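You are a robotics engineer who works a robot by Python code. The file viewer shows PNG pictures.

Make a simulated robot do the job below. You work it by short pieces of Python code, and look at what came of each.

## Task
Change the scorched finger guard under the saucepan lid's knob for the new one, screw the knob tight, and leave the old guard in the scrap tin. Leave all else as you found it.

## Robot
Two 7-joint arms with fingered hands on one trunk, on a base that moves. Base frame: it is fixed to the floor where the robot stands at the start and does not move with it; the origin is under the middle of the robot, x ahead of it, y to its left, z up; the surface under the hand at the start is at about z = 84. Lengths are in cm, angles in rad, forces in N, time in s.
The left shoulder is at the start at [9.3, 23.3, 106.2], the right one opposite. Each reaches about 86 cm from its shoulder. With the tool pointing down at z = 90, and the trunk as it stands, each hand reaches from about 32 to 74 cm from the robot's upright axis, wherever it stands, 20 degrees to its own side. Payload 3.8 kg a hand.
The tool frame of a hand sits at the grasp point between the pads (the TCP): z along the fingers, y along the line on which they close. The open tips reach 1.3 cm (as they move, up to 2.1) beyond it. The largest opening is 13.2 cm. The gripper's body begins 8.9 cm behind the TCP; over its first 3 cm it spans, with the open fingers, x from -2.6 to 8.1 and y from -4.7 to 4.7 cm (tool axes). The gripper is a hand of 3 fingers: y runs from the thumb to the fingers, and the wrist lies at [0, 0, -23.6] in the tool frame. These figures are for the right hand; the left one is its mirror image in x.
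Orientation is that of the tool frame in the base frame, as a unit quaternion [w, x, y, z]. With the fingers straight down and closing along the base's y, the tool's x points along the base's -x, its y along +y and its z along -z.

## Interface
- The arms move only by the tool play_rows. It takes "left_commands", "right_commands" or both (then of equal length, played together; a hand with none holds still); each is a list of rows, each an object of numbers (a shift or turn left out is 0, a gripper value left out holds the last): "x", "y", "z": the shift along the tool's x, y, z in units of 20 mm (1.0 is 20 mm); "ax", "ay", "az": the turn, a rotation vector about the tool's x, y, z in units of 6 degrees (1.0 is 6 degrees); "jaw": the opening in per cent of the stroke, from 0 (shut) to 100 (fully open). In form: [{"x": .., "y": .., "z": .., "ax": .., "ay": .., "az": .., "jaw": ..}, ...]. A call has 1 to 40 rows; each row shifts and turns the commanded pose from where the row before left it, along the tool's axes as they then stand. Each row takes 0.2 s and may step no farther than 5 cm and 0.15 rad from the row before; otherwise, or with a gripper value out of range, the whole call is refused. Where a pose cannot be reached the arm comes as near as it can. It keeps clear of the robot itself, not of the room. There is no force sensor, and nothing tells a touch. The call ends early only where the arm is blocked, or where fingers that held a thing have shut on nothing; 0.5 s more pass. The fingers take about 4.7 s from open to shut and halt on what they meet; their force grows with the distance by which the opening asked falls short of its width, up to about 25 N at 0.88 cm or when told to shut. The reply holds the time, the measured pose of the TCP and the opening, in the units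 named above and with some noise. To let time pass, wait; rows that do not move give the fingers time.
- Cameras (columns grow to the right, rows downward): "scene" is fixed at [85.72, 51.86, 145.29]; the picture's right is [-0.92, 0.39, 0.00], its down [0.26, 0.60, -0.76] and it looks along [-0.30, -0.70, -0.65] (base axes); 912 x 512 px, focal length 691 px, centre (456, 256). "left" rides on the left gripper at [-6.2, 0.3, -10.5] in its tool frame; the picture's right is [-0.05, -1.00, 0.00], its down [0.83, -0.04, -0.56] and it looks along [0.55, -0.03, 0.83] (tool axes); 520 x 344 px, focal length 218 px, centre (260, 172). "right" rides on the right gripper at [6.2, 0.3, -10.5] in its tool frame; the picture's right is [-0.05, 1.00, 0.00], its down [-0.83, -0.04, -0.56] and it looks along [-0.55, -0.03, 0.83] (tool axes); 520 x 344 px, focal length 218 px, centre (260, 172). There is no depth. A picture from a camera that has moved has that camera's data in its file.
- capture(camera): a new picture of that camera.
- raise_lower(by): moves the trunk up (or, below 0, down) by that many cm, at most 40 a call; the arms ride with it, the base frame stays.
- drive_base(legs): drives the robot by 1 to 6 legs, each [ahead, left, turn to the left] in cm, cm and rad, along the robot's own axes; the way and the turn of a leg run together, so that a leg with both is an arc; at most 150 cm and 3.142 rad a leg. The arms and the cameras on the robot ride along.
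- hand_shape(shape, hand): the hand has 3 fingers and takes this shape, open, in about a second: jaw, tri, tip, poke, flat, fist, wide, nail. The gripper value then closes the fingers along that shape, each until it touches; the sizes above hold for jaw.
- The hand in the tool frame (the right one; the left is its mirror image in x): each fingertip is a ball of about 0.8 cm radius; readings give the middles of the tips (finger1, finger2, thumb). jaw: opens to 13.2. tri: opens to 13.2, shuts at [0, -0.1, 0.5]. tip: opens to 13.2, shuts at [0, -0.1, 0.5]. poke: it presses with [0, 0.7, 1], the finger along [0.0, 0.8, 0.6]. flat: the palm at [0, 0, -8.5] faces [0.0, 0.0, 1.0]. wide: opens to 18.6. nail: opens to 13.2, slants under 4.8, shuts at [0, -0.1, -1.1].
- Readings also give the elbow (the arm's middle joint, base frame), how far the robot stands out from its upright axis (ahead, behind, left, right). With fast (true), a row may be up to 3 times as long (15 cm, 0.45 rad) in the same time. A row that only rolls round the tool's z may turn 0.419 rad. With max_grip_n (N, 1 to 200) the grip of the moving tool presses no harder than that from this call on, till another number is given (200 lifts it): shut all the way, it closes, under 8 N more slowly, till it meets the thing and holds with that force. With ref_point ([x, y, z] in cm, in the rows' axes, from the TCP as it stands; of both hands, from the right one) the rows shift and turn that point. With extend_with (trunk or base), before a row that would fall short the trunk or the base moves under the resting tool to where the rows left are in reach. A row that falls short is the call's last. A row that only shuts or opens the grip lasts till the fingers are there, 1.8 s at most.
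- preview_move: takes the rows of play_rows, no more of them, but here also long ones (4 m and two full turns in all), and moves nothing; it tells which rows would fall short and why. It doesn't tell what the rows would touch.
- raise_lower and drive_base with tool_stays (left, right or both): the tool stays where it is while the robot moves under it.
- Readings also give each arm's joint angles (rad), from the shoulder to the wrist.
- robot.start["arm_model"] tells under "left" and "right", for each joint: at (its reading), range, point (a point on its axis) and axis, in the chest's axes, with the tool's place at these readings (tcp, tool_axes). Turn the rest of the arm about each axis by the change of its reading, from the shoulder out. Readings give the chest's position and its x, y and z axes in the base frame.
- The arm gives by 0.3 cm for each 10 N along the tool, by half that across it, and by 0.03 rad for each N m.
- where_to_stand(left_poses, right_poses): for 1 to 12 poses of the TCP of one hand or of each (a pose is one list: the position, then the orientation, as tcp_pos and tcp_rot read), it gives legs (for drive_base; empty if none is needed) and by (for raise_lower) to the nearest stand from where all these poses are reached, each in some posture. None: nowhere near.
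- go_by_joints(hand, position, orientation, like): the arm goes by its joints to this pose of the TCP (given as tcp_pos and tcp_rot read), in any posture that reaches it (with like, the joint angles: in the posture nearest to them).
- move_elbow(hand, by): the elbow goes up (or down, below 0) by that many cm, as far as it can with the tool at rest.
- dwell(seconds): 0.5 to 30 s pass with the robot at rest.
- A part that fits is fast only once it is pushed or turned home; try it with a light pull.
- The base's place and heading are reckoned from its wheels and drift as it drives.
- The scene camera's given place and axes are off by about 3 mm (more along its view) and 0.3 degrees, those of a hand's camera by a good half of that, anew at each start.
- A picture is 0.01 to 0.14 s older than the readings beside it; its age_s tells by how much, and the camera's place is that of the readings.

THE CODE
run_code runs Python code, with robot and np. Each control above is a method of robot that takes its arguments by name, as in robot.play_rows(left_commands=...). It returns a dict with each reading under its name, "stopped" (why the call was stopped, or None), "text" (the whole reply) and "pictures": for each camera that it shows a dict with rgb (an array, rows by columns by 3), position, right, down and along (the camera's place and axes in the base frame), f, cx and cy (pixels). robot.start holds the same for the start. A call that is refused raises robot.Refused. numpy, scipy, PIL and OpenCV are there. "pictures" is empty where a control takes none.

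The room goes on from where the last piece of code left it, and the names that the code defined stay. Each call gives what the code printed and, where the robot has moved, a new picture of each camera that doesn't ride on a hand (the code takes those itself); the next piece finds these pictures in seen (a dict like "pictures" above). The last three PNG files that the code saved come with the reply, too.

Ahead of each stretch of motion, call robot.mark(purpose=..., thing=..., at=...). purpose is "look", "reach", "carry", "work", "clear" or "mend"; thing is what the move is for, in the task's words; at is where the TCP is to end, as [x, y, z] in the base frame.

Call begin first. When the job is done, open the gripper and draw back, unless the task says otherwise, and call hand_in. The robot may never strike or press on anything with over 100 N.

Request:
begin()

```text
The code runs in /workdir/runs/start0.
time: 0.0
left_tcp_pos: [53.57, 11.45, 99.8]
left_tcp_rot: [0.0, -0.001, 1.0, 0.0]
left_grip_width: 13.19
left_shape: jaw
left_fingertips: [[-1.19, 7.44, 0.5], [1.15, 7.38, 0.51], [0.02, -7.52, 0.39]]
left_joint angles: [2.227, 0.981, -1.203, 1.518, -1.309, 1.819, -0.483]
left_elbow: [37.98, 35.5, 115.35]
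right_tcp_pos: [41.86, -28.53, 103.22]
right_tcp_rot: [0.0, -0.001, 1.0, 0.0]
right_grip_width: 13.18
right_shape: jaw
right_fingertips: [[1.18, 7.38, 0.41], [-1.2, 7.38, 0.48], [-0.1, -7.48, 0.49]]
right_joint angles: [2.447, -0.232, 1.408, 1.986, 1.162, 2.011, 0.206]
right_elbow: [33.69, -3.27, 112.93]
trunk travel left (down, up): [-35.3, 12.9]
robot x, y, heading: [0.22, 0.12, 0.001]
stands out: [62.4, 28.0, 42.4, 37.2]
chest position: [4.7, -0.03, 105.1]
chest axes: [[0.8758, 0.0, -0.4826], [0.0, 1.0, 0.0], [0.4826, 0.0, 0.8758]]
at 0 s; pictures: scene
```

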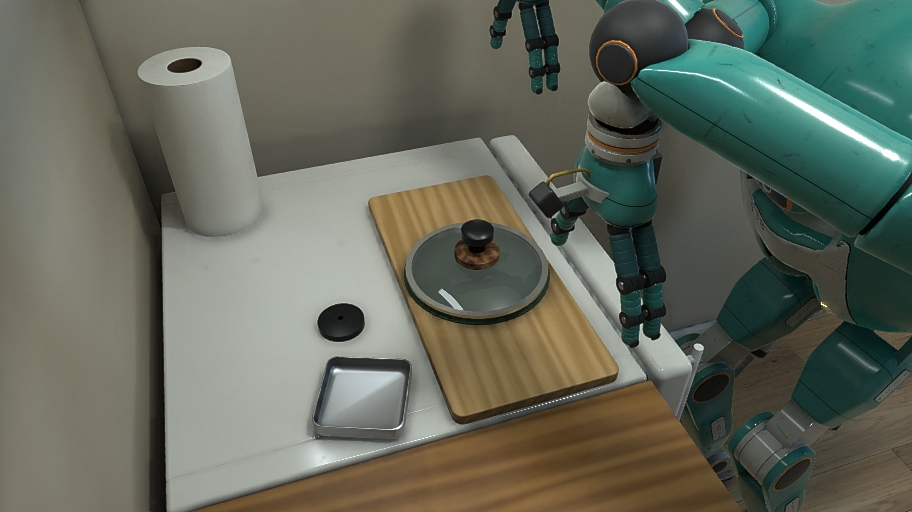

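```python
from PIL import Image
import json
print(robot.start.keys())
print(robot.start['text'])
print(robot.start['arm_model'])
P={}
for c in ['scene','left','right']:
    r=robot.capture(camera=c)
    p=r['pictures'][c]; P[c]=p
    print(c,{k:v for k,v in p.items() if k!='rgb'})
im=Image.fromarray(P['scene']['rgb']); im.crop((290,160,660,460)).resize((1480,1200),Image.LANCZOS).save('s.png')
for c in ['left','right']:
    Image.fromarray(P[c]['rgb']).resize((1040,688),Image.LANCZOS).save(c+'.png')
```

```text
dict_keys(['stopped', 'text', 'time', 'left_tcp_pos', 'left_tcp_rot', 'left_grip_width', 'left_shape', 'left_fingertips', 'left_joint angles', 'left_elbow', 'right_tcp_pos', 'right_tcp_rot', 'right_grip_width', 'right_shape', 'right_fingertips', 'right_joint angles', 'right_elbow', 'trunk travel left (down, up)', 'robot x, y, heading', 'stands out', 'chest position', 'chest axes', 'pictures', 'arm_model'])
time: 0.0
left_tcp_pos: [53.57, 11.45, 99.8]
left_tcp_rot: [0.0, -0.001, 1.0, 0.0]
left_grip_width: 13.19
left_shape: jaw
left_fingertips: [[-1.19, 7.44, 0.5], [1.15, 7.38, 0.51], [0.02, -7.52, 0.39]]
left_joint angles: [2.227, 0.981, -1.203, 1.518, -1.309, 1.819, -0.483]
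left_elbow: [37.98, 35.5, 115.35]
right_tcp_pos: [41.86, -28.53, 103.22]
right_tcp_rot: [0.0, -0.001, 1.0, 0.0]
right_grip_width: 13.18
right_shape: jaw
right_fingertips: [[1.18, 7.38, 0.41], [-1.2, 7.38, 0.48], [-0.1, -7.48, 0.49]]
right_joint angles: [2.447, -0.232, 1.408, 1.986, 1.162, 2.011, 0.206]
right_elbow: [33.69, -3.27, 112.93]
trunk travel left (down, up): [-35.3, 12.9]
robot x, y, heading: [0.22, 0.12, 0.001]
stands out: [62.4, 28.0, 42.4, 37.2]
chest position: [4.7, -0.03, 105.1]
chest axes: [[0.8758, 0.0, -0.4826], [0.0, 1.0, 0.0], [0.4826, 0.0, 0.8758]]
{'left': {'at': [2.22791, 0.98035, -1.20218, 1.51844, -1.30917, 1.81916, -0.48311], 'range': [[-1.15192, 2.96706], [-0.40143, 2.56563], [-2.56563, 2.56563], [0.03491, 2.51327], [-2.86234, 2.86234], [-2.00713, 2.00713], [-3.00197, 3.00197]], 'point': [[2.0, 17.39, 0.0], [3.62, 23.32, 3.14], [9.57, 27.78, 9.32], [24.18, 35.56, 24.94], [28.59, 28.89, 30.9], [34.19, 11.54, 39.67], [36.84, 11.53, 34.85]], 'axis': [[0.0, -0.9553, -0.2955], [-0.6108, -0.234, 0.7564], [-0.6155, -0.4607, -0.6395], [0.7492, -0.0902, -0.6561], [-0.2765, 0.8577, -0.4336], [0.7752, 0.4657, 0.4269], [-0.4826, 0.0005, 0.8759]], 'slides': [False, False, False, False, False, False, False], 'tcp': [45.6, 11.52, 18.97], 'tool_axes': [[-0.8758, -0.0013, -0.4826], [-0.0009, 1.0, -0.001], [0.4826, -0.0005, -0.8759]]}, 'right': {'at': [2.44748, -0.23161, 1.40831, 1.98671, 1.16309, 2.00992, 0.20525], 'range': [[-1.15192, 2.96706], [-0.40143, 2.56563], [-2.56563, 2.56563], [0.03491, 2.51327], [-2.86234, 2.86234], [-2.00713, 2.00713], [-3.00197, 3.00197]], 'point': [[2.0, -17.39, 0.0], [3.31, -23.23, 3.45], [8.64, -16.65, 8.12], [21.66, -3.27, 21.14], [22.97, -10.67, 27.7], [22.08, -28.61, 37.03], [24.74, -28.61, 32.22]], 'axis': [[0.0, -0.9553, 0.2955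], [0.7686, -0.189, -0.6111], [0.5514, 0.6801, 0.4831], [0.811, -0.3011, -0.5016], [-0.0438, -0.8862, 0.4612], [0.8572, 0.2038, 0.473], [0.4831, 0.0002, -0.8756]], 'slides': [False, False, False, False, False, False, False], 'tcp': [33.5, -28.6, 16.34], 'tool_axes': [[-0.8756, 0.0, -0.4831], [-0.0001, 1.0, 0.0002], [0.4831, 0.0002, -0.8756]]}}
scene {'position': array([ 85.72,  51.86, 145.29]), 'right': array([-0.919 ,  0.3944,  0.    ]), 'down': array([ 0.2564,  0.5974, -0.7598]), 'along': array([-0.2997, -0.6982, -0.6501]), 'f': 691.2, 'cx': 456.0, 'cy': 256.0, 'age_s': 0.132}
left {'position': array([ 59.92,  11.81, 110.11]), 'right': array([ 0.0525, -0.9986,  0.001 ]), 'down': array([-0.8299, -0.0431,  0.5562]), 'along': array([-0.5554, -0.0299, -0.831 ]), 'f': 217.5, 'cx': 260.0, 'cy': 172.0, 'age_s': 0.12}
right {'position': array([ 35.7 , -28.19, 113.86]), 'right': array([0.0516, 0.9987, 0.0016]), 'down': array([ 0.8298, -0.0438,  0.5562]), 'along': array([ 0.5556, -0.0274, -0.831 ]), 'f': 217.5, 'cx': 260.0, 'cy': 172.0, 'age_s': 0.104}
at 0 s; pictures: s.png, left.png, right.png
```

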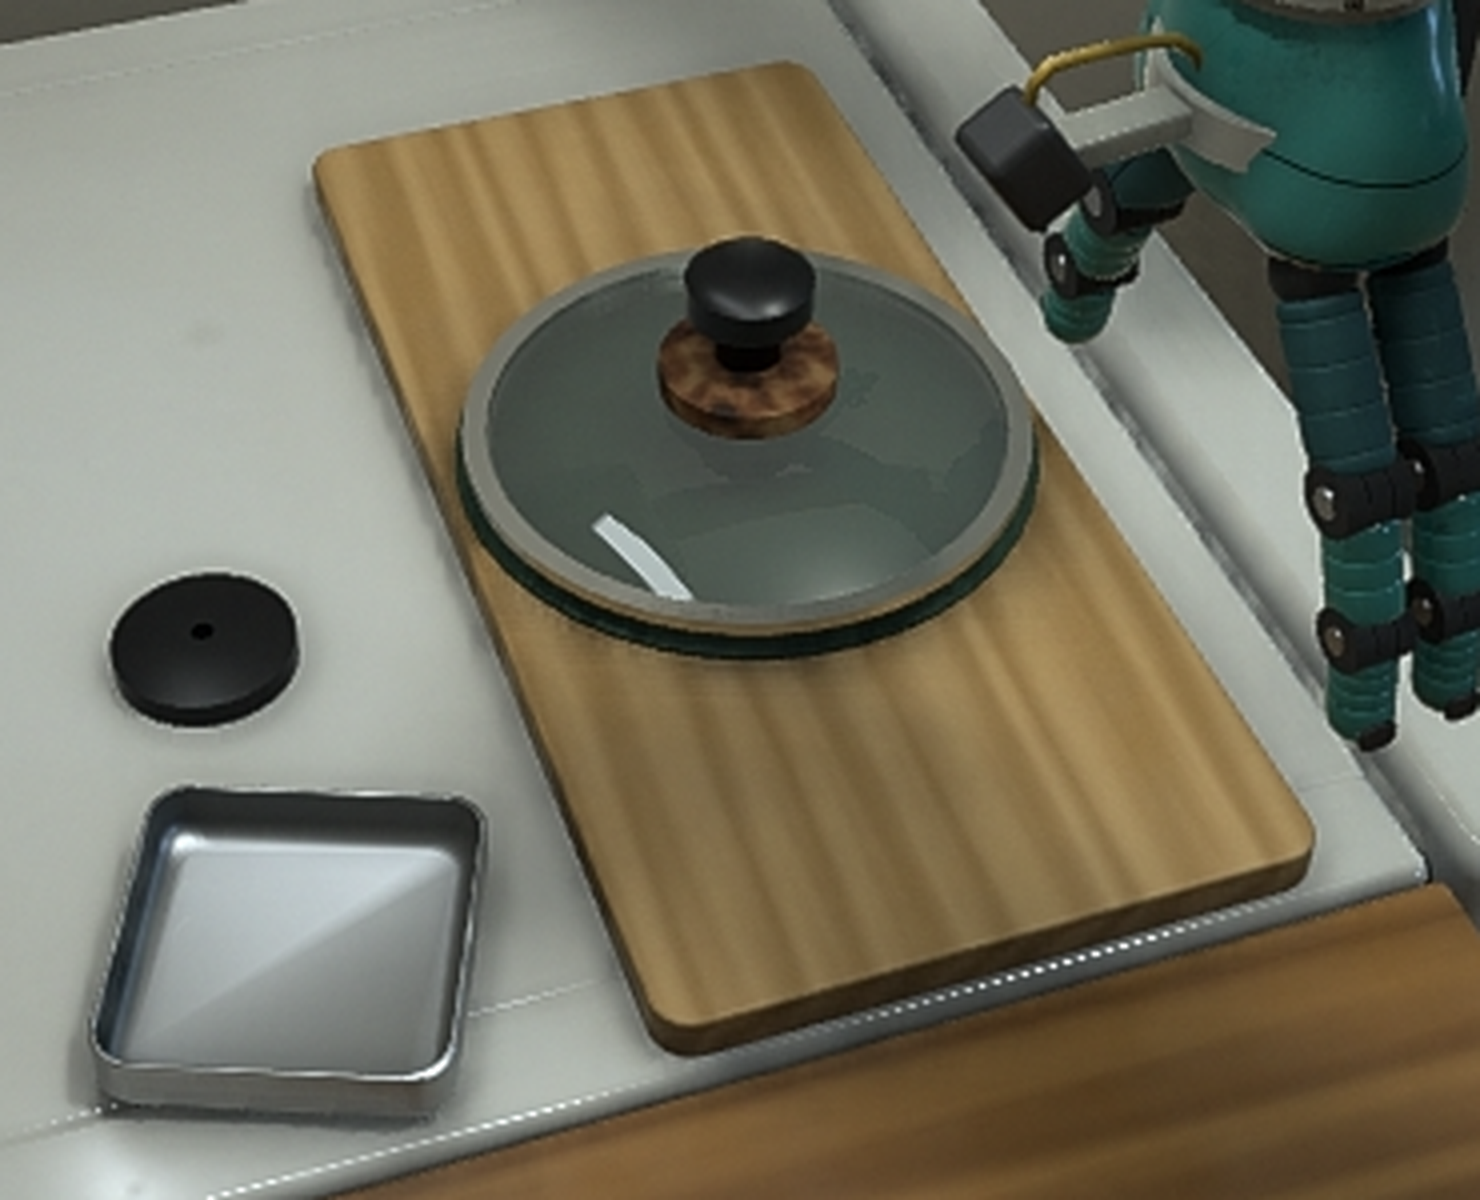

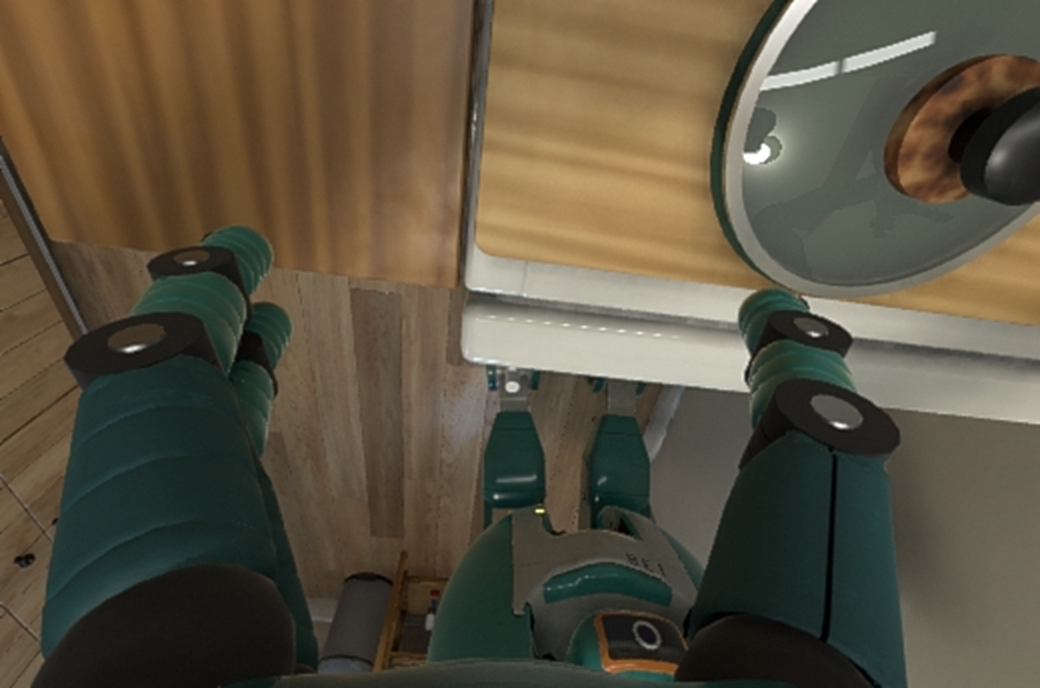

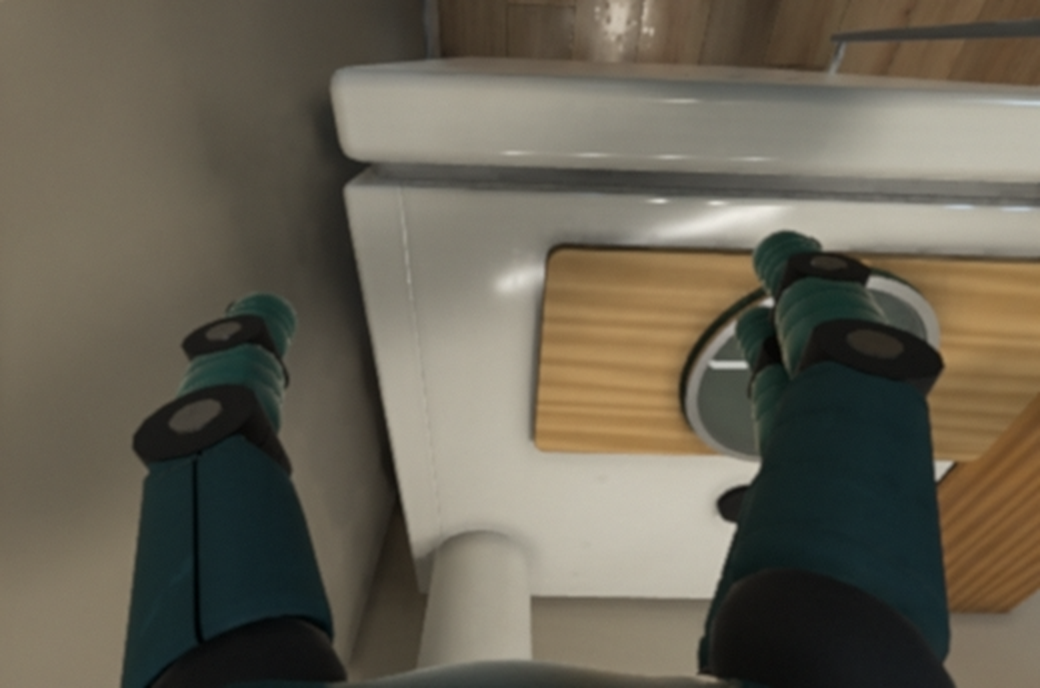

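```python
import cv2
from scipy.spatial.transform import Rotation as Rot
from scipy.optimize import least_squares
def cap(c,n=1):
    acc=None
    for i in range(n):
        r=robot.capture(camera=c); p=r['pictures'][c]
        a=p['rgb'].astype(float); acc=a if acc is None else acc+a
    p=dict(p); p['rgb']=np.clip(acc/n,0,255).astype(np.uint8); p['r']=r
    return p
def ray(p,u,v):
    d=np.array(p['along'])+np.array(p['right'])*(u-p['cx'])/p['f']+np.array(p['down'])*(v-p['cy'])/p['f']
    return np.array(p['position']),d/np.linalg.norm(d)
def onz(p,u,v,z):
    o,d=ray(p,u,v); return o+d*(z-o[2])/d[2]
def proj(p,X):
    X=np.asarray(X,float)-np.array(p['position'])
    z=X@np.array(p['along'])
    return np.stack([p['cx']+p['f']*(X@np.array(p['right']))/z,p['cy']+p['f']*(X@np.array(p['down']))/z],-1)
def tri(obs):
    A=np.zeros((3,3));b=np.zeros(3)
    for p,u,v in obs:
        o,d=ray(p,u,v);M=np.eye(3)-np.outer(d,d);A+=M;b+=M@o
    X=np.linalg.solve(A,b)
    return X,[np.round(proj(p,X)-[u,v],1) for p,u,v in obs]
def crop(p,box,s,name,gamma=1.0,curves=None,grid=10):
    x0,y0,x1,y1=box
    a=p['rgb'][y0:y1,x0:x1].astype(float)/255
    a=(a**gamma*255).astype(np.uint8)
    a=cv2.resize(a,None,fx=s,fy=s,interpolation=cv2.INTER_CUBIC).copy()
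    if grid:
        for x in range((x0//grid+1)*grid,x1,grid):
            cv2.line(a,(int((x-x0)*s),0),(int((x-x0)*s),8),(255,255,0),1); cv2.putText(a,str(x),(int((x-x0)*s)-12,20),0,0.4,(255,255,0),1)
        for y in range((y0//grid+1)*grid,y1,grid):
            cv2.line(a,(0,int((y-y0)*s)),(8,int((y-y0)*s)),(255,255,0),1); cv2.putText(a,str(y),(10,int((y-y0)*s)+4),0,0.4,(255,255,0),1)
    if curves:
        cols=[(255,0,0),(0,255,0),(0,200,255),(255,0,255),(255,255,0),(255,128,0)]
        for i,c in enumerate(curves):
            uv=(proj(p,c)-[x0,y0])*s
            for q in np.atleast_2d(uv):
                if np.all(np.abs(q)<1e4): cv2.circle(a,(int(round(q[0])),int(round(q[1]))),1,cols[i%6],-1)
    Image.fromarray(a).save(name)
def circ(c,r,n=90):
    t=np.linspace(0,2*np.pi,n,endpoint=False)
    return np.array(c)+np.stack([r*np.cos(t),r*np.sin(t),0*t],-1)
S0=cap('scene',6);L0=cap('left',6);R0=cap('right',6)
print(S0['r']['time'],R0['r']['time'])
crop(S0,(395,205,560,335),8,'s.png',0.7)
crop(L0,(340,0,520,160),7,'left.png',0.7)
crop(S0,(300,290,430,450),7,'s2.png',0.6)
```

```text
Traceback (most recent call last):
  File "code2", line 48, in <module>
    print(S0['r']['time'],R0['r']['time'])
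          ~~~~~~~^^^^^^^^
KeyError: 'time'
at 0 s; pictures: none, as the robot has not moved
```

```python
print(S0['r'].keys(), S0['r']['text'])
crop(S0,(395,205,560,335),8,'s.png',0.7)
crop(L0,(340,0,520,160),7,'left.png',0.7)
crop(S0,(300,290,430,450),7,'s2.png',0.6)
```

```text
dict_keys(['stopped', 'text', 'taken', 'pictures']) taken
at 0 s; pictures: s.png, left.png, s2.png
```

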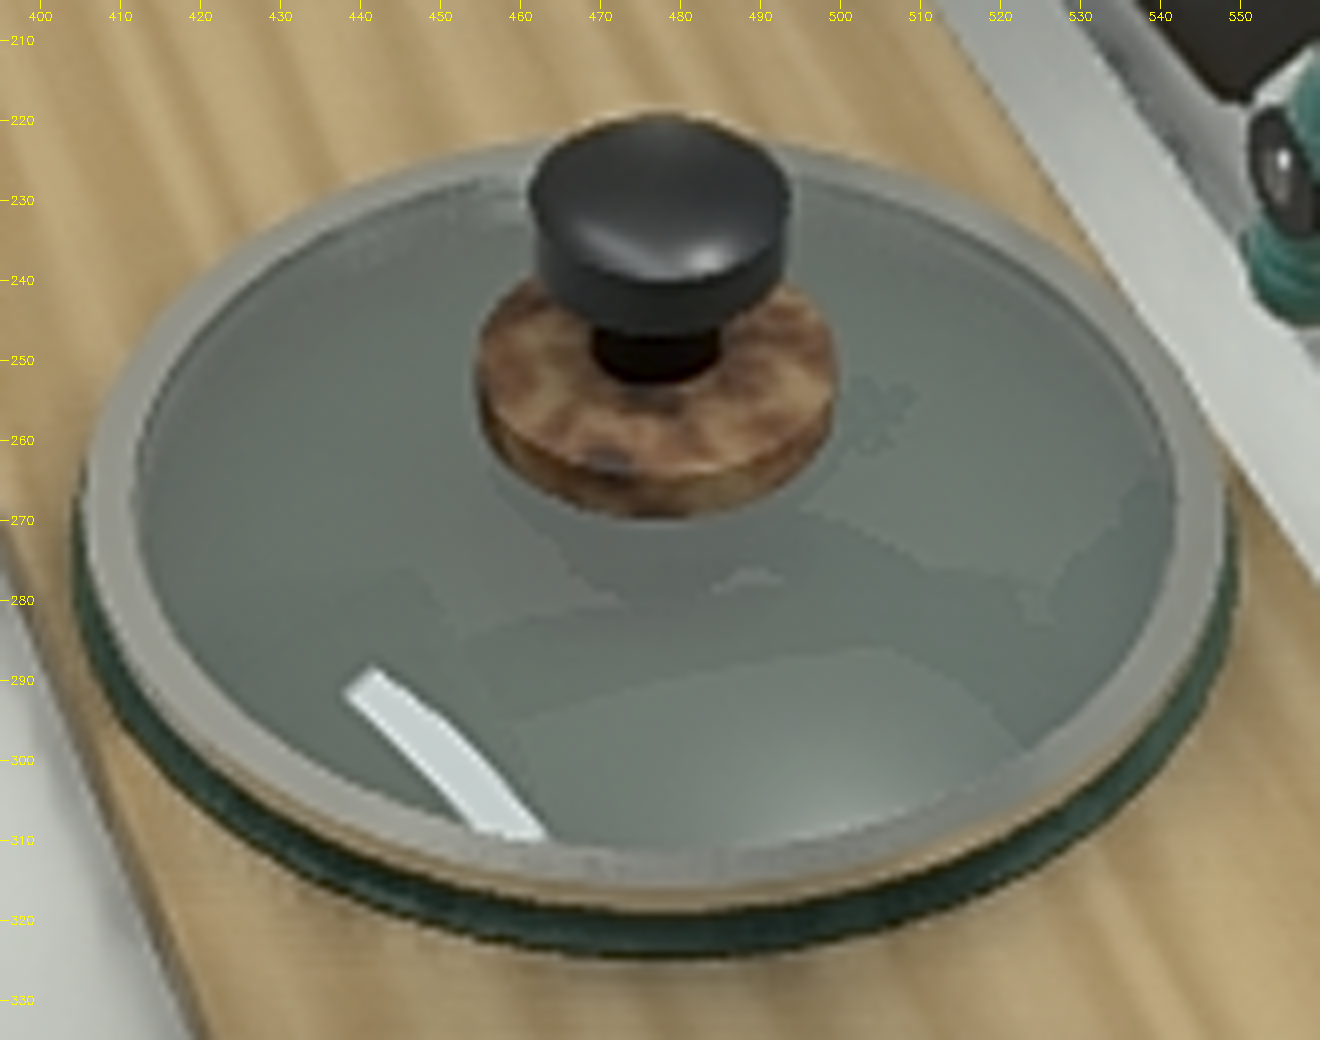

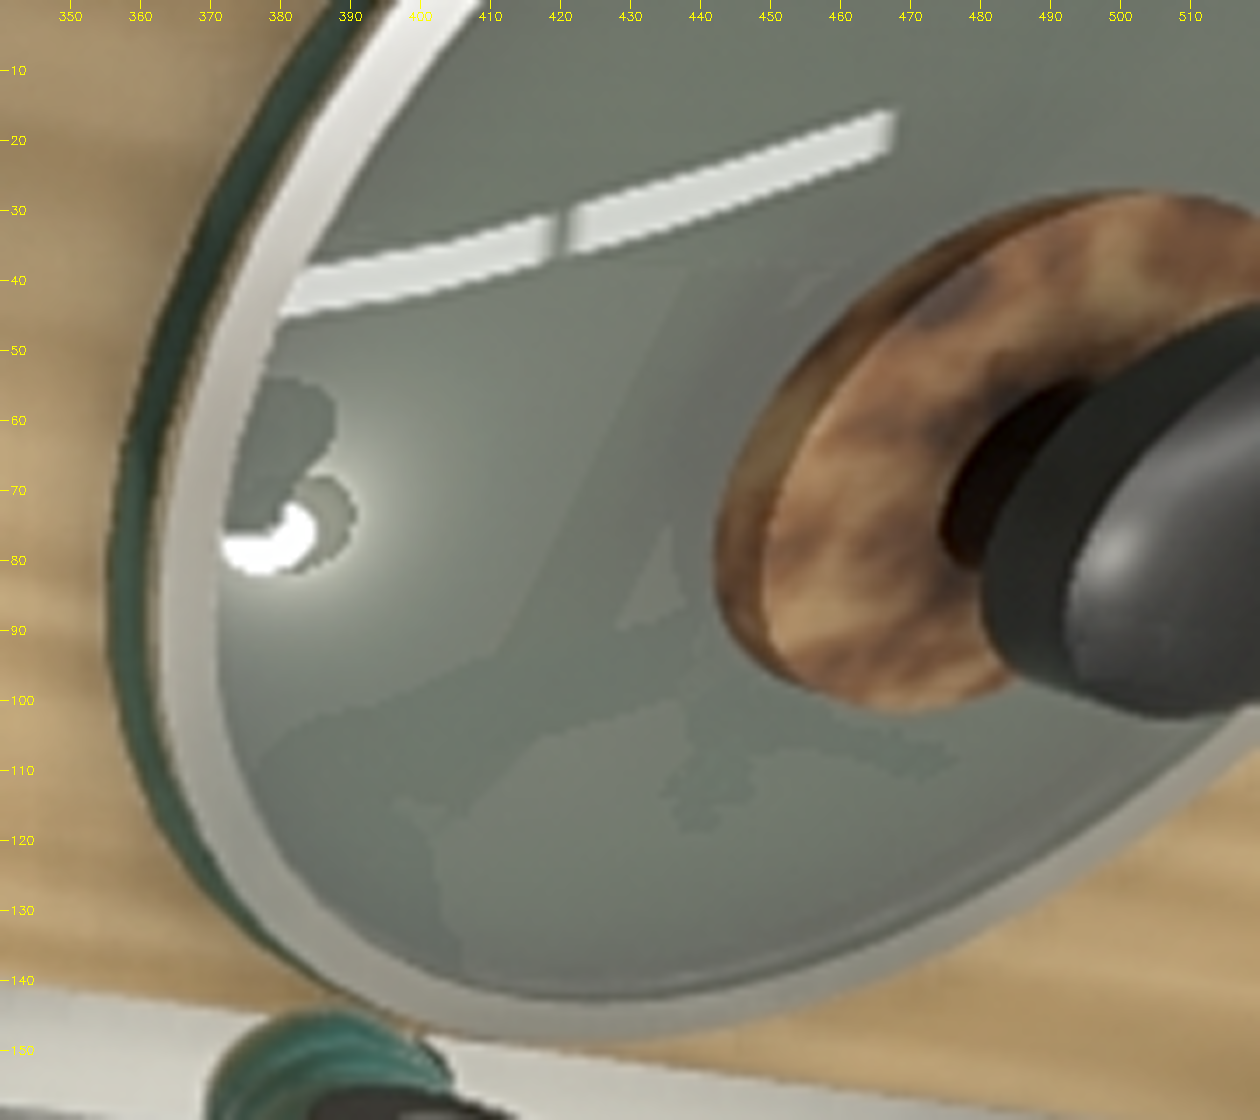

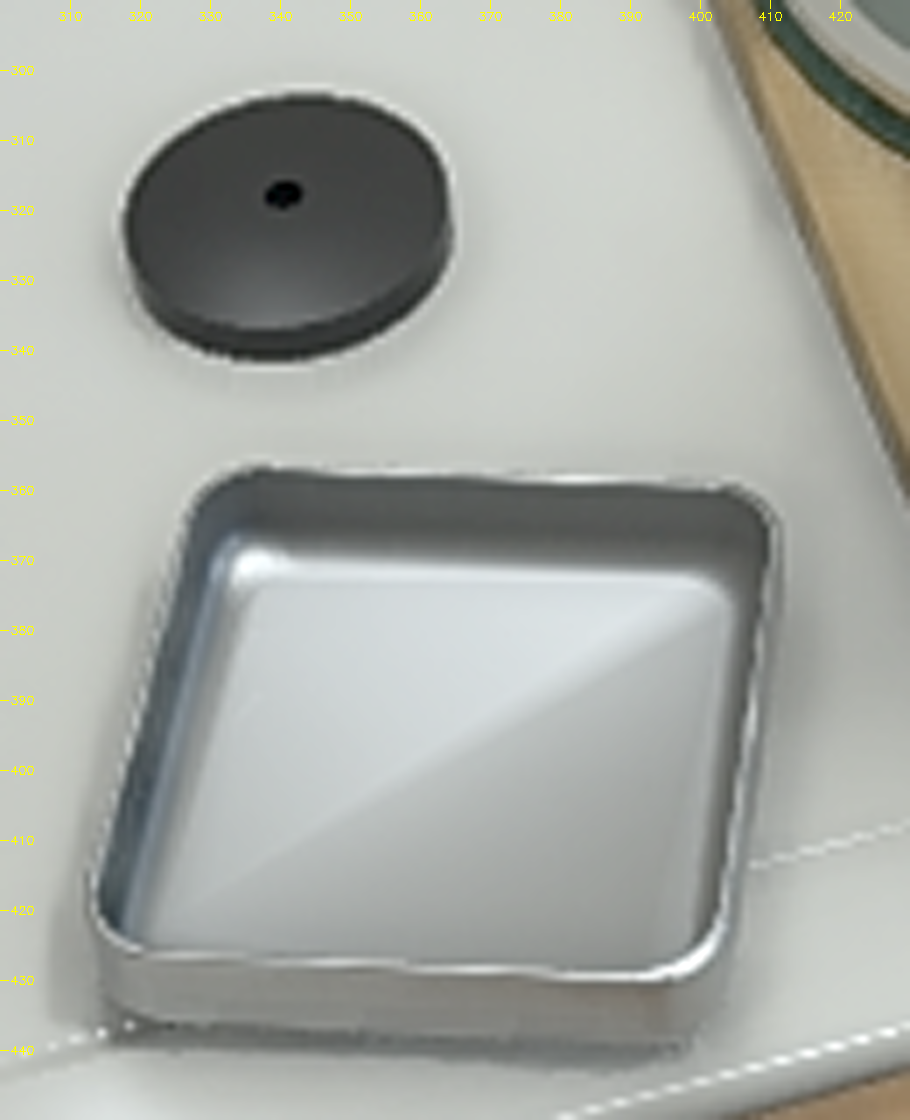

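```python
def cp(box,s,pts): return [(box[0]+x/s,box[1]+y/s) for x,y in pts]
def res_circle(p,pts,c,r):
    C=proj(p,circ(c,r,720)); out=[]
    cen=proj(p,c)
    for q in pts:
        d=np.linalg.norm(C-q,axis=1);i=d.argmin()
        t=C[(i+1)%720]-C[i-1];t/=np.linalg.norm(t);n=np.array([t[1],-t[0]])
        out.append((np.array(q)-C[i])@n)
    return np.array(out)
def fitc(obs,x0):
    f=lambda x:np.concatenate([res_circle(p,pts,x[:3],x[3]) for p,pts in obs])
    s=least_squares(f,x0,diff_step=1e-4); return s.x.round(2),np.round(np.sqrt(np.mean(s.fun**2)),2)
bs=(395,205);bl=(340,0)
rim_in_s=cp(bs,8,[(135,470),(160,350),(260,260),(480,180),(830,180),(1000,250),(1130,365),(1177,500),(1130,650),(1000,765),(820,835),(660,850),(480,832),(300,750),(180,630)])
rim_in_l=cp(bl,7,[(480,5),(380,130),(290,290),(225,500),(218,650),(260,820),(380,950),(580,1001),(800,965),(1000,875),(1200,740)])
print('rim in',fitc([(S0,rim_in_s),(L0,rim_in_l)],[57,-8,87,8]))
g_s=cp(bs,8,[(477,370),(490,315),(520,285),(800,290),(830,335),(836,380),(800,435),(740,465),(660,476),(580,464),(510,428)])
g_l=cp(bl,7,[(1140,192),(1000,238),(900,325),(810,440),(765,560),(775,650),(830,698),(900,713),(990,692),(1240,215)])
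print('guard top',fitc([(S0,g_s),(L0,g_l)],[57,-8,89,3]))
gb_s=cp(bs,8,[(490,440),(540,490),(600,513),(660,520),(730,510),(790,480),(825,435)])
gb_l=cp(bl,7,[(950,240),(850,315),(760,420),(714,540),(725,625),(760,670)])
print('guard bot',fitc([(S0,gb_s),(L0,gb_l)],[57,-8,89,3]))
k_s=cp(bs,8,[(529,200),(550,152),(600,124),(660,114),(730,127),(775,160),(792,200),(770,245),(720,273),(660,282),(600,270),(550,242)])
k_l=cp(bl,7,[(1250,360),(1160,430),(1095,520),(1065,620),(1090,690),(1170,718),(1250,704)])
print('knob top',fitc([(S0,k_s),(L0,k_l)],[57,-8,92,2]))
kb_s=cp(bs,8,[(540,270),(570,308),(610,327),(660,334),(720,322),(765,295),(783,260)])
kb_l=cp(bl,7,[(1250,305),(1150,345),(1070,410),(1005,500),(982,590),(1000,660)])
print('knob bot',fitc([(S0,kb_s),(L0,kb_l)],[57,-8,92,2]))
m_s=cp(bs,8,[(72,560),(110,710),(200,820),(350,905),(500,948),(660,962),(850,940),(1020,870),(1160,760),(1238,560)])
m_l=cp(bl,7,[(318,5),(220,170),(145,350),(108,560),(125,740),(200,890)])
print('mat',fitc([(S0,m_s),(L0,m_l)],[57,-8,86,9]))
print('board corner',tri([(S0,290+1310/4,160+845/4),(L0,480/2,252/2)]))
print('board corner R',tri([(S0,290+797/4,160+65/4),(R0,552/2,250/2)]))
print('board corner R far',tri([(S0,290+316/4,160+160/4),(R0,538/2,448/2)]))
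for z in [83,84,85]:
    print(z,'new guard hole',onz(S0,340.4,317.7,z),'tin', [onz(S0,u,v,z+2).round(1) for u,v in [(328,356),(412,360),(402,431),(312,426)]])
```

```text
rim in (array([58.08, -6.44, 88.59,  7.96]), np.float64(1.33))
guard top (array([58.15, -6.  , 91.45,  2.64]), np.float64(0.65))
guard bot (array([58.08, -6.19, 90.38,  2.61]), np.float64(0.33))
knob top (array([58.33, -5.52, 94.96,  1.92]), np.float64(0.48))
knob bot (array([58.21, -5.7 , 93.66,  1.8 ]), np.float64(0.42))
mat (array([58.  , -6.59, 87.17,  9.03]), np.float64(0.85))
board corner (array([50.24868254, 13.60738776, 86.61702313]), [array([-1.1,  0.4]), array([-0.4,  1.2])])
board corner R (array([ 46.63316818, -26.5538758 ,  86.38088356]), [array([-0.3, -0.1]), array([ 0.2, -0.3])])
board corner R far (array([ 65.27729744, -27.97801511,  86.41268508]), [array([-0.7, -0.6]), array([ 0.4, -0.6])])
83 new guard hole [75.03812809 -9.81493385 83.        ] tin [array([78.4, -2.5, 85. ]), array([69.7,  1.9, 85. ]), array([74.1, 10.5, 85. ]), array([82.5,  6.2, 85. ])]
84 new guard hole [75.20961424 -8.82480809 84.        ] tin [array([78.5, -1.6, 86. ]), array([70. ,  2.7, 86. ]), array([74.2, 11.2, 86. ]), array([82.5,  7. , 86. ])]
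85 new guard hole [75.38110038 -7.83468232 85.        ] tin [array([78.6, -0.7, 87. ]), array([70.3,  3.6, 87. ]), array([74.4, 11.9, 87. ]), array([82.6,  7.7, 87. ])]
at 0 s; pictures: none, as the robot has not moved
```

```python
crop(R0,(250,100,500,290),5,'right.png',0.8)
crop(S0,(560,230,912,512),4,'s.png',0.7,grid=20)
crop(L0,(200,140,380,344),5,'left.png',0.7)
print('door front R',[onz(R0,u/2,v/2,84.5).round(1) for u,v in [(340,70),(700,75),(1030,90)]])
print('counter right edge',[onz(R0,u/2,v/2,84.5).round(1) for u,v in [(345,188),(420,590)]])
print('counter S',[onz(S0,u,v,84.5).round(1) for u,v in [(481,138),(162,195),(167,500),(515,136),(690,365),(648,380)]])
print('wall foot',[onz(R0,u/2,v/2,0).round(1) for u,v in [(438,5),(440,50)]],[onz(L0,u/2,v/2,0).round(1) for u,v in [(668,390),(648,440)]])
print('paper',onz(S0,222,213,84.5))
def Q(R): 
    q=Rot.from_matrix(R).as_quat(); return [float(q[3]),float(q[0]),float(q[1]),float(q[2])]
def Rq(q): return Rot.from_quat([q[1],q[2],q[3],q[0]]).as_matrix()
D=np.diag([-1.,1,-1])
def Rz(a): return Rot.from_euler('z',a,degrees=True).as_matrix()
def down(a): return Rz(a)@D
for lp,rp in [([[75.4,-8,86]+Q(D),[76.5,5,88]+Q(D),[58,-6.5,91]+Q(D)],[[58,-6.5,94]+Q(D)]),([[58,-6.5,94]+Q(D)],[[75.4,-8,86]+Q(D),[76.5,5,88]+Q(D),[58,-6.5,91]+Q(D)])]:
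    print(robot.where_to_stand(left_poses=lp,right_poses=rp)['text'])
```

```text
door front R [array([ 36. , -38.5,  84.5]), array([ 37.3, -17.9,  84.5]), array([39. ,  1.6, 84.5])]
counter right edge [array([ 42.5, -40. ,  84.5]), array([ 93.2, -44.2,  84.5])]
counter S [array([ 41.7, -39.9,  84.5]), array([ 92.9, -43.9,  84.5]), array([97.3,  8.7, 84.5]), array([ 36.1, -38.3,  84.5]), array([40.7, 14.7, 84.5]), array([46.4, 14.6, 84.5])]
wall foot [array([ 26.6, -44.5,   0. ]), array([ 34.3, -45.3,   0. ])] [array([-29.3, -41.6,   0. ]), array([-52.5, -40. ,   0. ])]
paper [ 85.26308919 -35.75896743  84.5       ]
legs: [[60.0, 45.0, 0.0], [0.0, 0.0, -1.571]]
by: 10.0
legs: [[67.5, 45.0, 0.0], [0.0, 0.0, -1.571]]
by: 10.0
at 0 s; pictures: scene, right.png, s.png, left.png
```

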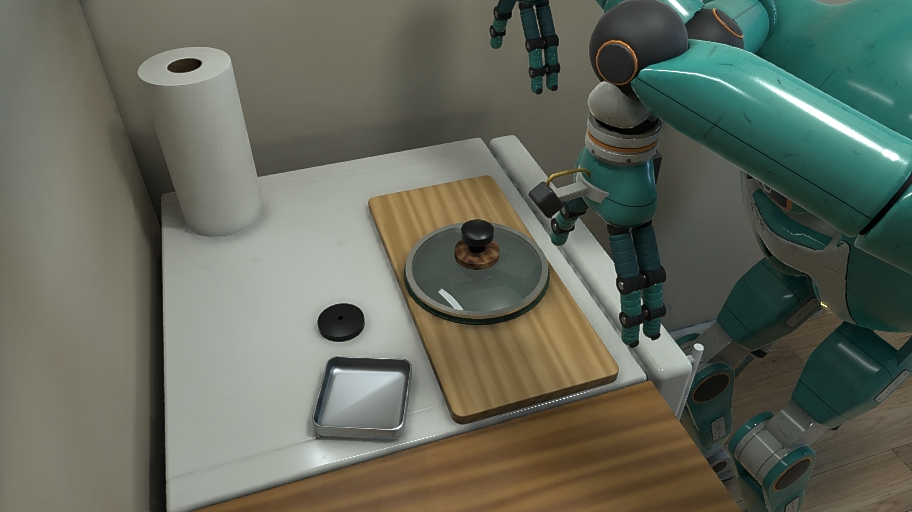

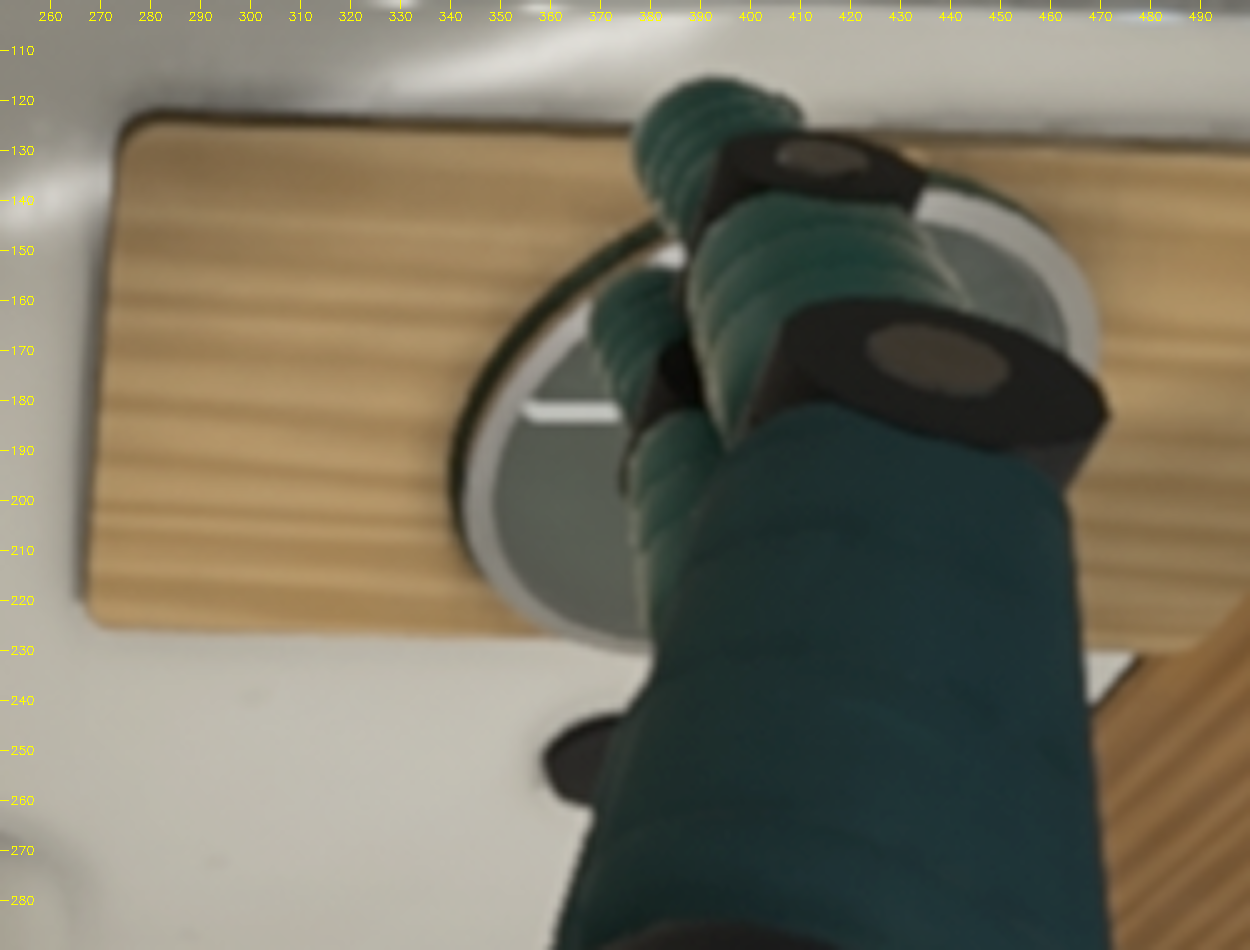

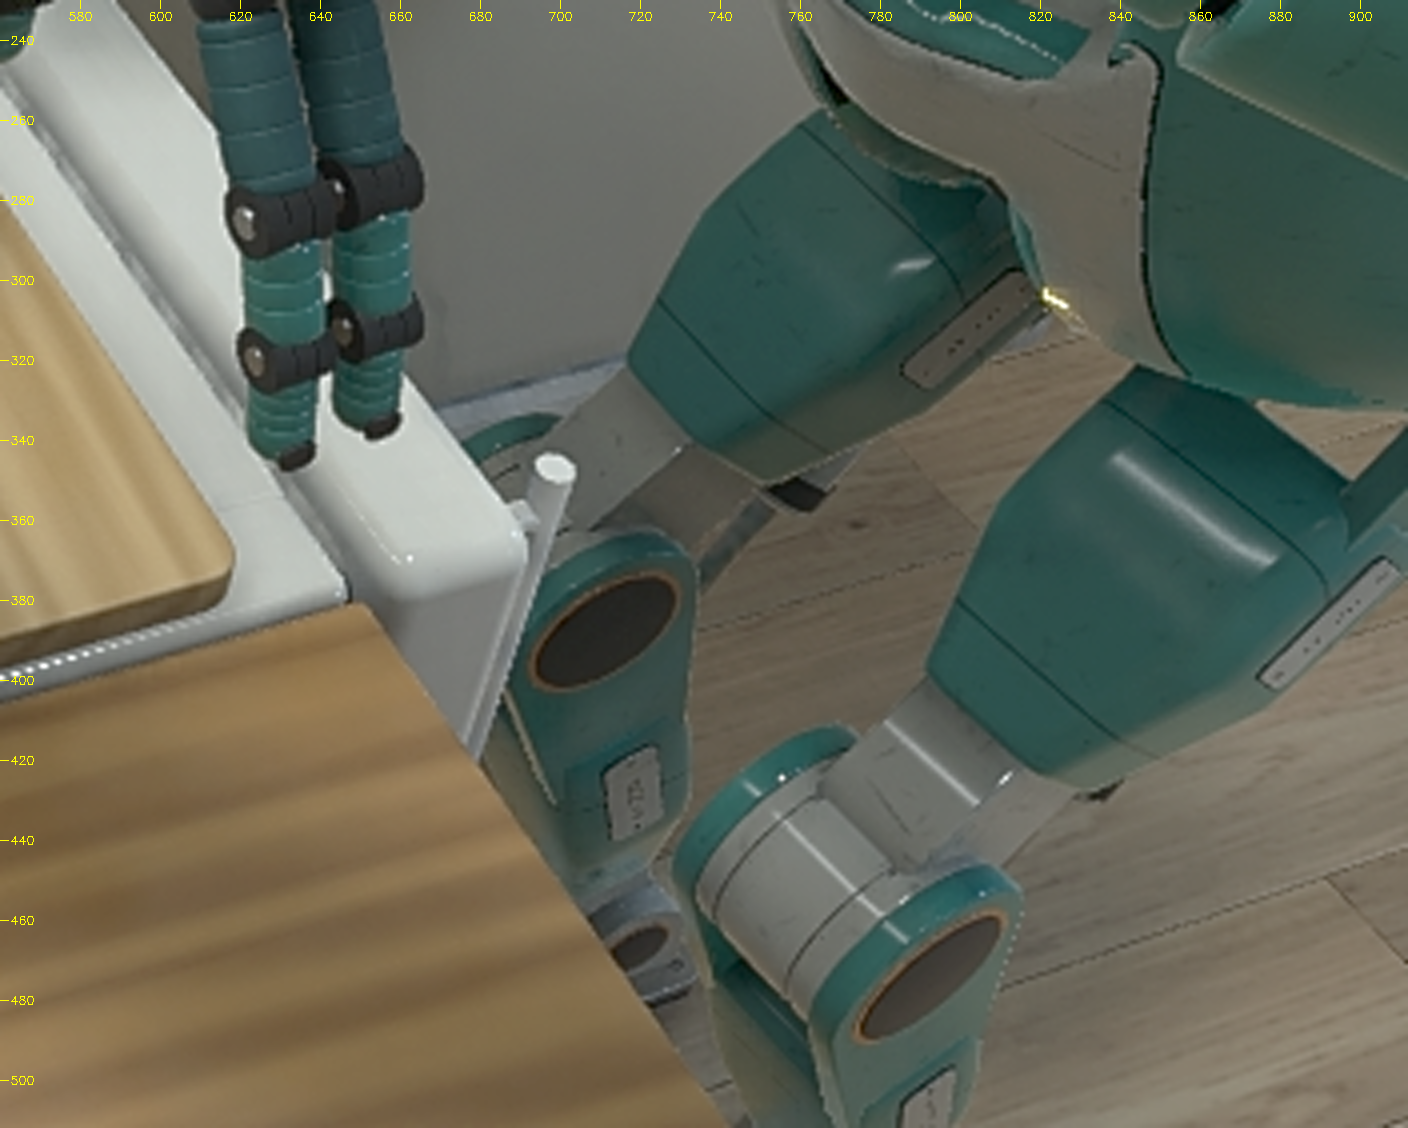

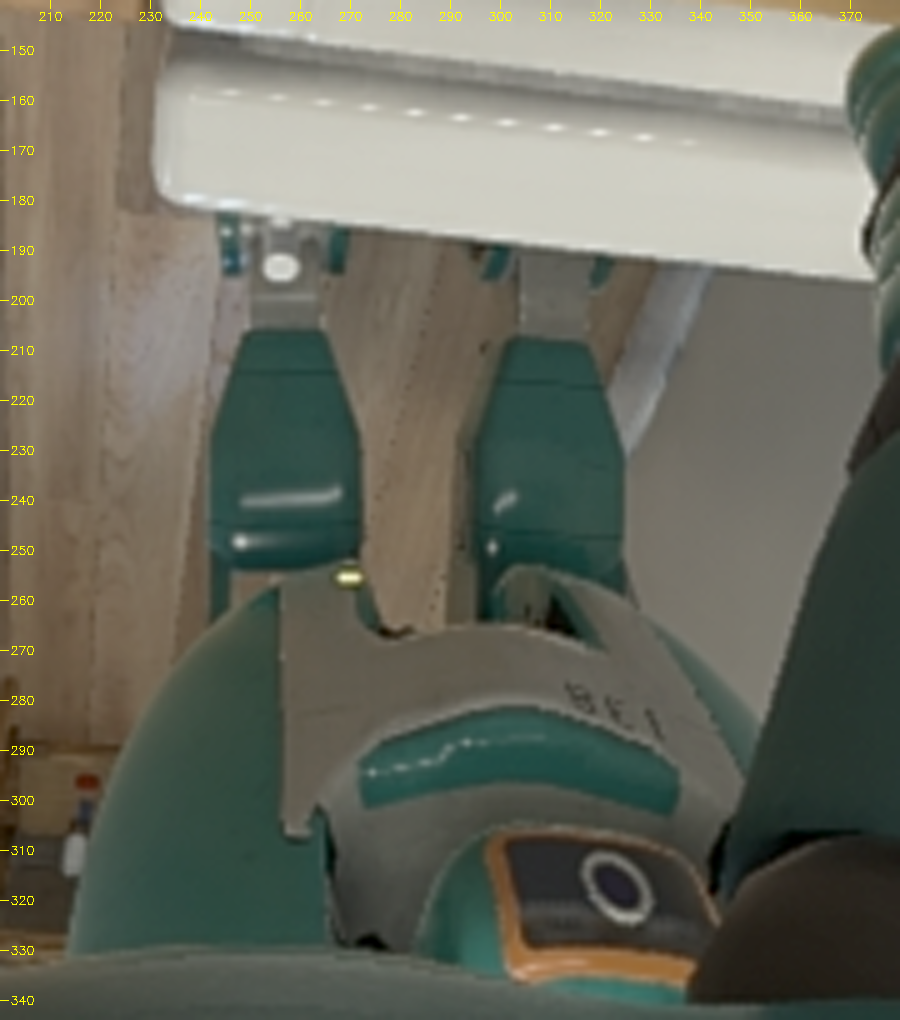

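```python
def ony(p,u,v,y):
    o,d=ray(p,u,v); return o+d*(y-o[1])/d[1]
print('knee',[ony(S0,729,448,y).round(1) for y in (3,5,8,11)],'L',[ony(S0,790,474,y).round(1) for y in (15,17,19)])
print('handle',tri([(S0,560+555/4,230+468/4),(L0,200+281/5,140+267/5)]))
print('thigh corner',tri([(S0,560+930/4,230+672/4),(L0,200+325/5,140+332/5)]),tri([(S0,560+630/4,230+365/4),(L0,200+590/5,140+343/5)]))
print('led',tri([(S0,560+1057/4,230+300/4),(L0,200+349/5,140+577/5)]))
AM=robot.start['arm_model']
def fk(h,q,chest=None,full=False):
    m=AM[h];R=np.eye(3);t=np.zeros(3);pts=[];axs=[]
    for i in range(7):
        p=np.array(m['point'][i]);a=np.array(m['axis'][i]);a=a/np.linalg.norm(a)
        pts.append(R@p+t);axs.append(R@a)
        Ri=Rot.from_rotvec(a*(q[i]-m['at'][i])).as_matrix()
        t=t+R@(p-Ri@p);R=R@Ri
    P=R@np.array(m['tcp'])+t;T=R@np.array(m['tool_axes']).T
    cp_,cR=chest if chest is not None else CH
    if full: return cR@P+cp_,cR@T,np.array(pts)@cR.T+cp_,np.array(axs)@cR.T
    return cR@P+cp_,cR@T
def chest_of(r): return np.array(r['chest position']),np.array(r['chest axes']).T
CH=chest_of(robot.start)
for h in ['left','right']:
    P_,T_,pts,_=fk(h,robot.start[h+'_joint angles'],full=True);print(P_.round(2),T_.round(3).tolist(),pts.round(1).tolist())
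def ik(h,P,T,q0,chest=None,it=100):
    q=np.array(q0,float);lo,hi=np.array(AM[h]['range']).T;lo=lo+.01;hi=hi-.01;q=np.clip(q,lo,hi)
    for k in range(it):
        p,R,pts,ax=fk(h,q,chest,True)
        e=np.r_[np.array(P)-p,20*Rot.from_matrix(T@R.T).as_rotvec()]
        if np.linalg.norm(e)<0.02:break
        J=np.vstack([np.cross(ax,p-pts).T,20*ax.T]);free=np.ones(7)
        for _ in range(3):
            Jf=J*free
            dq=Jf.T@np.linalg.solve(Jf@Jf.T+2*np.eye(6),e)
            bad=((q<=lo+1e-6)&(dq<0))|((q>=hi-1e-6)&(dq>0))
            if not bad.any():break
            free[bad]=0
        dq*=min(1,0.3/(np.abs(dq).max()+1e-9));q=np.clip(q+dq,lo,hi)
    return q,np.linalg.norm(e),pts
for dx,dy,yaw in [(0,0,0),(8,0,0),(12,0,0),(10,0,-10),(10,-4,-15)]:
    ch=(Rz(yaw)@CH[0]+[dx,dy,0],Rz(yaw)@CH[1]);print('stand',dx,dy,yaw)
    for h in ['left','right']:
        for nm,P_ in [('new',[75.4,-7.6,86]),('tin',[76.5,5,87]),('old',[58,-6.5,91]),('knob',[58,-6.5,94]),('above',[58,-6.5,100])]:
            q,e,pts=ik(h,P_,D,robot.start[h+'_joint angles'],ch)
            print('  ',h,nm,round(e,2),q.round(2),pts[3].round(0))
```

```text
knee [array([ 9. ,  3. , 33.5]), array([12.1,  5. , 38.1]), array([16.8,  8. , 45. ]), array([21.5, 11. , 51.8])] L [array([ 9.2, 15. , 42.5]), array([13.3, 17. , 48.1]), array([17.5, 19. , 53.7])]
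handle (array([36.14631248, 11.18028239, 81.64543899]), [array([-1.7,  1.6]), array([-0. ,  1.7])])
thigh corner (array([ 4.61357016,  6.97925279, 50.6354751 ]), [array([-1.2,  1.4]), array([0. , 0.9])]) (array([  3.46776758, -13.29019091,  49.50417727]), [array([-1. ,  1.4]), array([0.1, 0.9])])
led (array([ 6.57422426,  6.12451035, 72.64808907]), [array([-0.8,  1.9]), array([0.3, 1.1])])
[53.8  11.54 99.65] [[-1.0, -0.003, -0.001], [-0.003, 1.0, -0.0], [0.001, -0.0, -1.0]] [[6.5, 17.4, 104.1], [9.4, 23.3, 106.1], [17.6, 27.8, 108.6], [37.9, 35.6, 115.2], [44.7, 28.9, 118.3], [53.8, 11.6, 123.3], [53.8, 11.5, 117.8]]
[ 41.91 -28.6  103.24] [[-1.0, 0.0, -0.001], [0.0, 1.0, 0.0], [0.001, 0.0, -1.0]] [[6.5, -17.4, 104.1], [9.3, -23.3, 106.5], [16.2, -16.7, 108.0], [33.9, -3.3, 113.1], [38.2, -10.7, 118.3], [41.9, -28.6, 126.9], [41.9, -28.6, 121.4]]
stand 0 0 0
   left new 8.04 [ 2.18  0.2  -1.4   0.34 -1.49  1.45 -0.95] [ 38.   8. 107.]
   left tin 5.55 [ 2.16  0.37 -1.39  0.34 -1.5   1.52 -1.13] [ 40.  13. 108.]
   left old 0.0 [ 2.23  0.41 -1.31  0.97 -1.45  1.67 -0.52] [ 41.  18. 111.]
   left knob 0.0 [ 2.28  0.4  -1.29  0.92 -1.42  1.72 -0.54] [ 40.  17. 113.]
   left above 0.02 [ 2.38  0.37 -1.27  0.78 -1.39  1.81 -0.6 ] [ 39.  16. 116.]
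   right new 4.07 [2.18 0.04 1.65 0.41 1.76 1.57 1.6 ] [ 41. -17. 108.]
   right tin 7.85 [2.22 0.02 1.67 0.11 1.75 1.48 1.91] [ 38.  -8. 107.]
   right old 0.0 [ 2.68 -0.37  2.25  1.34  1.3   1.53  1.22] [ 29.   1. 115.]
   right knob 0.02 [ 2.65 -0.38  2.12  1.31  1.34  1.65  1.22] [ 29.   1. 115.]
   right above 0.01 [ 2.59 -0.35  1.84  1.21  1.45  1.88  1.23] [ 30.   0. 114.]
stand 8 0 0
   left new 2.7 [ 2.21  0.15 -1.39  0.34 -1.47  1.55 -0.9 ] [ 45.   6. 108.]
   left tin 0.02 [ 2.16  0.35 -1.33  0.37 -1.53  1.64 -1.08] [ 49.  17. 108.]
   left old 0.01 [ 2.22  0.54 -1.29  1.41 -1.4   1.64 -0.2 ] [ 49.  22. 112.]
   left knob 0.01 [ 2.26  0.54 -1.27  1.38 -1.37  1.69 -0.22] [ 49.  22. 114.]
   left above 0.01 [ 2.36  0.53 -1.23  1.28 -1.3   1.78 -0.26] [ 48.  21. 117.]
   right new 0.01 [ 2.2  -0.14  1.62  0.71  1.76  1.71  1.47] [ 46.  -8. 106.]
   right tin 2.62 [2.25 0.01 1.88 0.04 1.54 1.59 1.99] [ 45.  -7. 108.]
   right old 1.31 [ 2.96 -0.39  2.56  1.67  1.18  1.42  1.11] [ 32.   3. 120.]
   right knob 1.27 [ 2.96 -0.39  2.5   1.61  1.16  1.5   1.15] [ 32.   3. 120.]
   right above 1.21 [ 2.96 -0.39  2.33  1.53  1.16  1.69  1.15] [ 32.   2. 120.]
stand 12 0 0
   left new 0.03 [ 2.23  0.05 -1.34  0.19 -1.5   1.62 -0.95] [ 49.   7. 108.]
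   left tin 0.0 [ 2.11  0.58 -1.31  0.91 -1.51  1.63 -0.77] [ 54.  24. 109.]
   left old 0.0 [ 2.22  0.57 -1.29  1.58 -1.38  1.63 -0.07] [ 53.  23. 112.]
   left knob 0.0 [ 2.27  0.57 -1.26  1.54 -1.34  1.67 -0.08] [ 53.  23. 114.]
   left above 0.02 [ 2.36  0.57 -1.21  1.46 -1.26  1.76 -0.11] [ 52.  22. 117.]
   right new 0.0 [ 2.26 -0.32  1.71  1.07  1.67  1.71  1.3 ] [ 46.  -3. 106.]
   right tin 0.02 [ 2.34 -0.13  2.15  0.34  1.31  1.6   1.88] [ 49.  -7. 109.]
   right old 3.46 [ 2.96 -0.39  2.56  1.72  1.18  1.49  1.07] [ 36.   3. 120.]
   right knob 3.68 [ 2.96 -0.39  2.49  1.67  1.15  1.58  1.09] [ 36.   3. 120.]
   right above 3.65 [ 2.96 -0.39  2.31  1.58  1.14  1.78  1.1 ] [ 36.   2. 120.]
stand 10 0 -10
   left new 0.01 [ 2.12  0.5  -1.33  0.77 -1.51  1.61 -0.66] [ 55.  14. 108.]
   left tin 0.01 [ 2.04  0.86 -1.3   1.11 -1.5   1.63 -0.69] [ 55.  26. 109.]
   left old 0.01 [ 2.16  0.8  -1.28  1.7  -1.38  1.64 -0.  ] [ 55.  23. 112.]
   left knob 0.0 [ 2.21  0.8  -1.25  1.67 -1.33  1.68 -0.01] [ 55.  23. 114.]
   left above 0.0 [ 2.31  0.8  -1.21  1.59 -1.25  1.78 -0.04] [ 54.  22. 117.]
   right new 0.25 [ 2.27 -0.06  1.97  0.19  1.47  1.61  1.75] [ 46. -16. 108.]
   right tin 4.62 [ 2.32 -0.18  2.26  0.11  1.17  1.51  1.97] [ 43.  -8. 109.]
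   right old 5.34 [ 2.96 -0.39  2.56  1.46  1.21  1.59  1.13] [ 34.  -1. 120.]
   right knob 3.8 [ 2.96 -0.39  2.56  1.38  1.16  1.62  1.21] [ 34.  -1. 120.]
   right above 3.21 [ 2.96 -0.39  2.44  1.25  1.15  1.77  1.28] [ 34.  -2. 120.]
stand 10 -4 -15
   left new 0.01 [ 2.04  0.81 -1.32  1.12 -1.5   1.61 -0.55] [ 57.  16. 108.]
   left tin 0.01 [ 1.96  1.12 -1.28  1.31 -1.47  1.62 -0.67] [ 56.  26. 109.]
   left old 0.0 [ 2.1   1.05 -1.25  1.9  -1.35  1.63  0.03] [ 56.  23. 112.]
   left knob 0.0 [ 2.15  1.05 -1.23  1.87 -1.3   1.68  0.02] [ 56.  23. 114.]
   left above 0.0 [ 2.26  1.04 -1.18  1.78 -1.21  1.78 -0.  ] [ 55.  22. 116.]
   right new 2.99 [ 2.28 -0.13  2.23  0.05  1.2   1.55  1.88] [ 43. -16. 109.]
   right tin 7.7 [ 2.47 -0.38  2.46  0.37  1.07  1.36  1.91] [ 42. -15. 107.]
   right old 8.79 [ 2.96 -0.39  2.56  1.22  1.25  1.71  1.28] [ 34.  -8. 120.]
   right knob 6.59 [ 2.96 -0.39  2.56  1.13  1.21  1.74  1.35] [ 34.  -8. 120.]
   right above 3.42 [ 2.96 -0.39  2.56  0.96  1.14  1.8   1.51] [ 34.  -8. 120.]
at 0 s; pictures: none, as the robot has not moved
```

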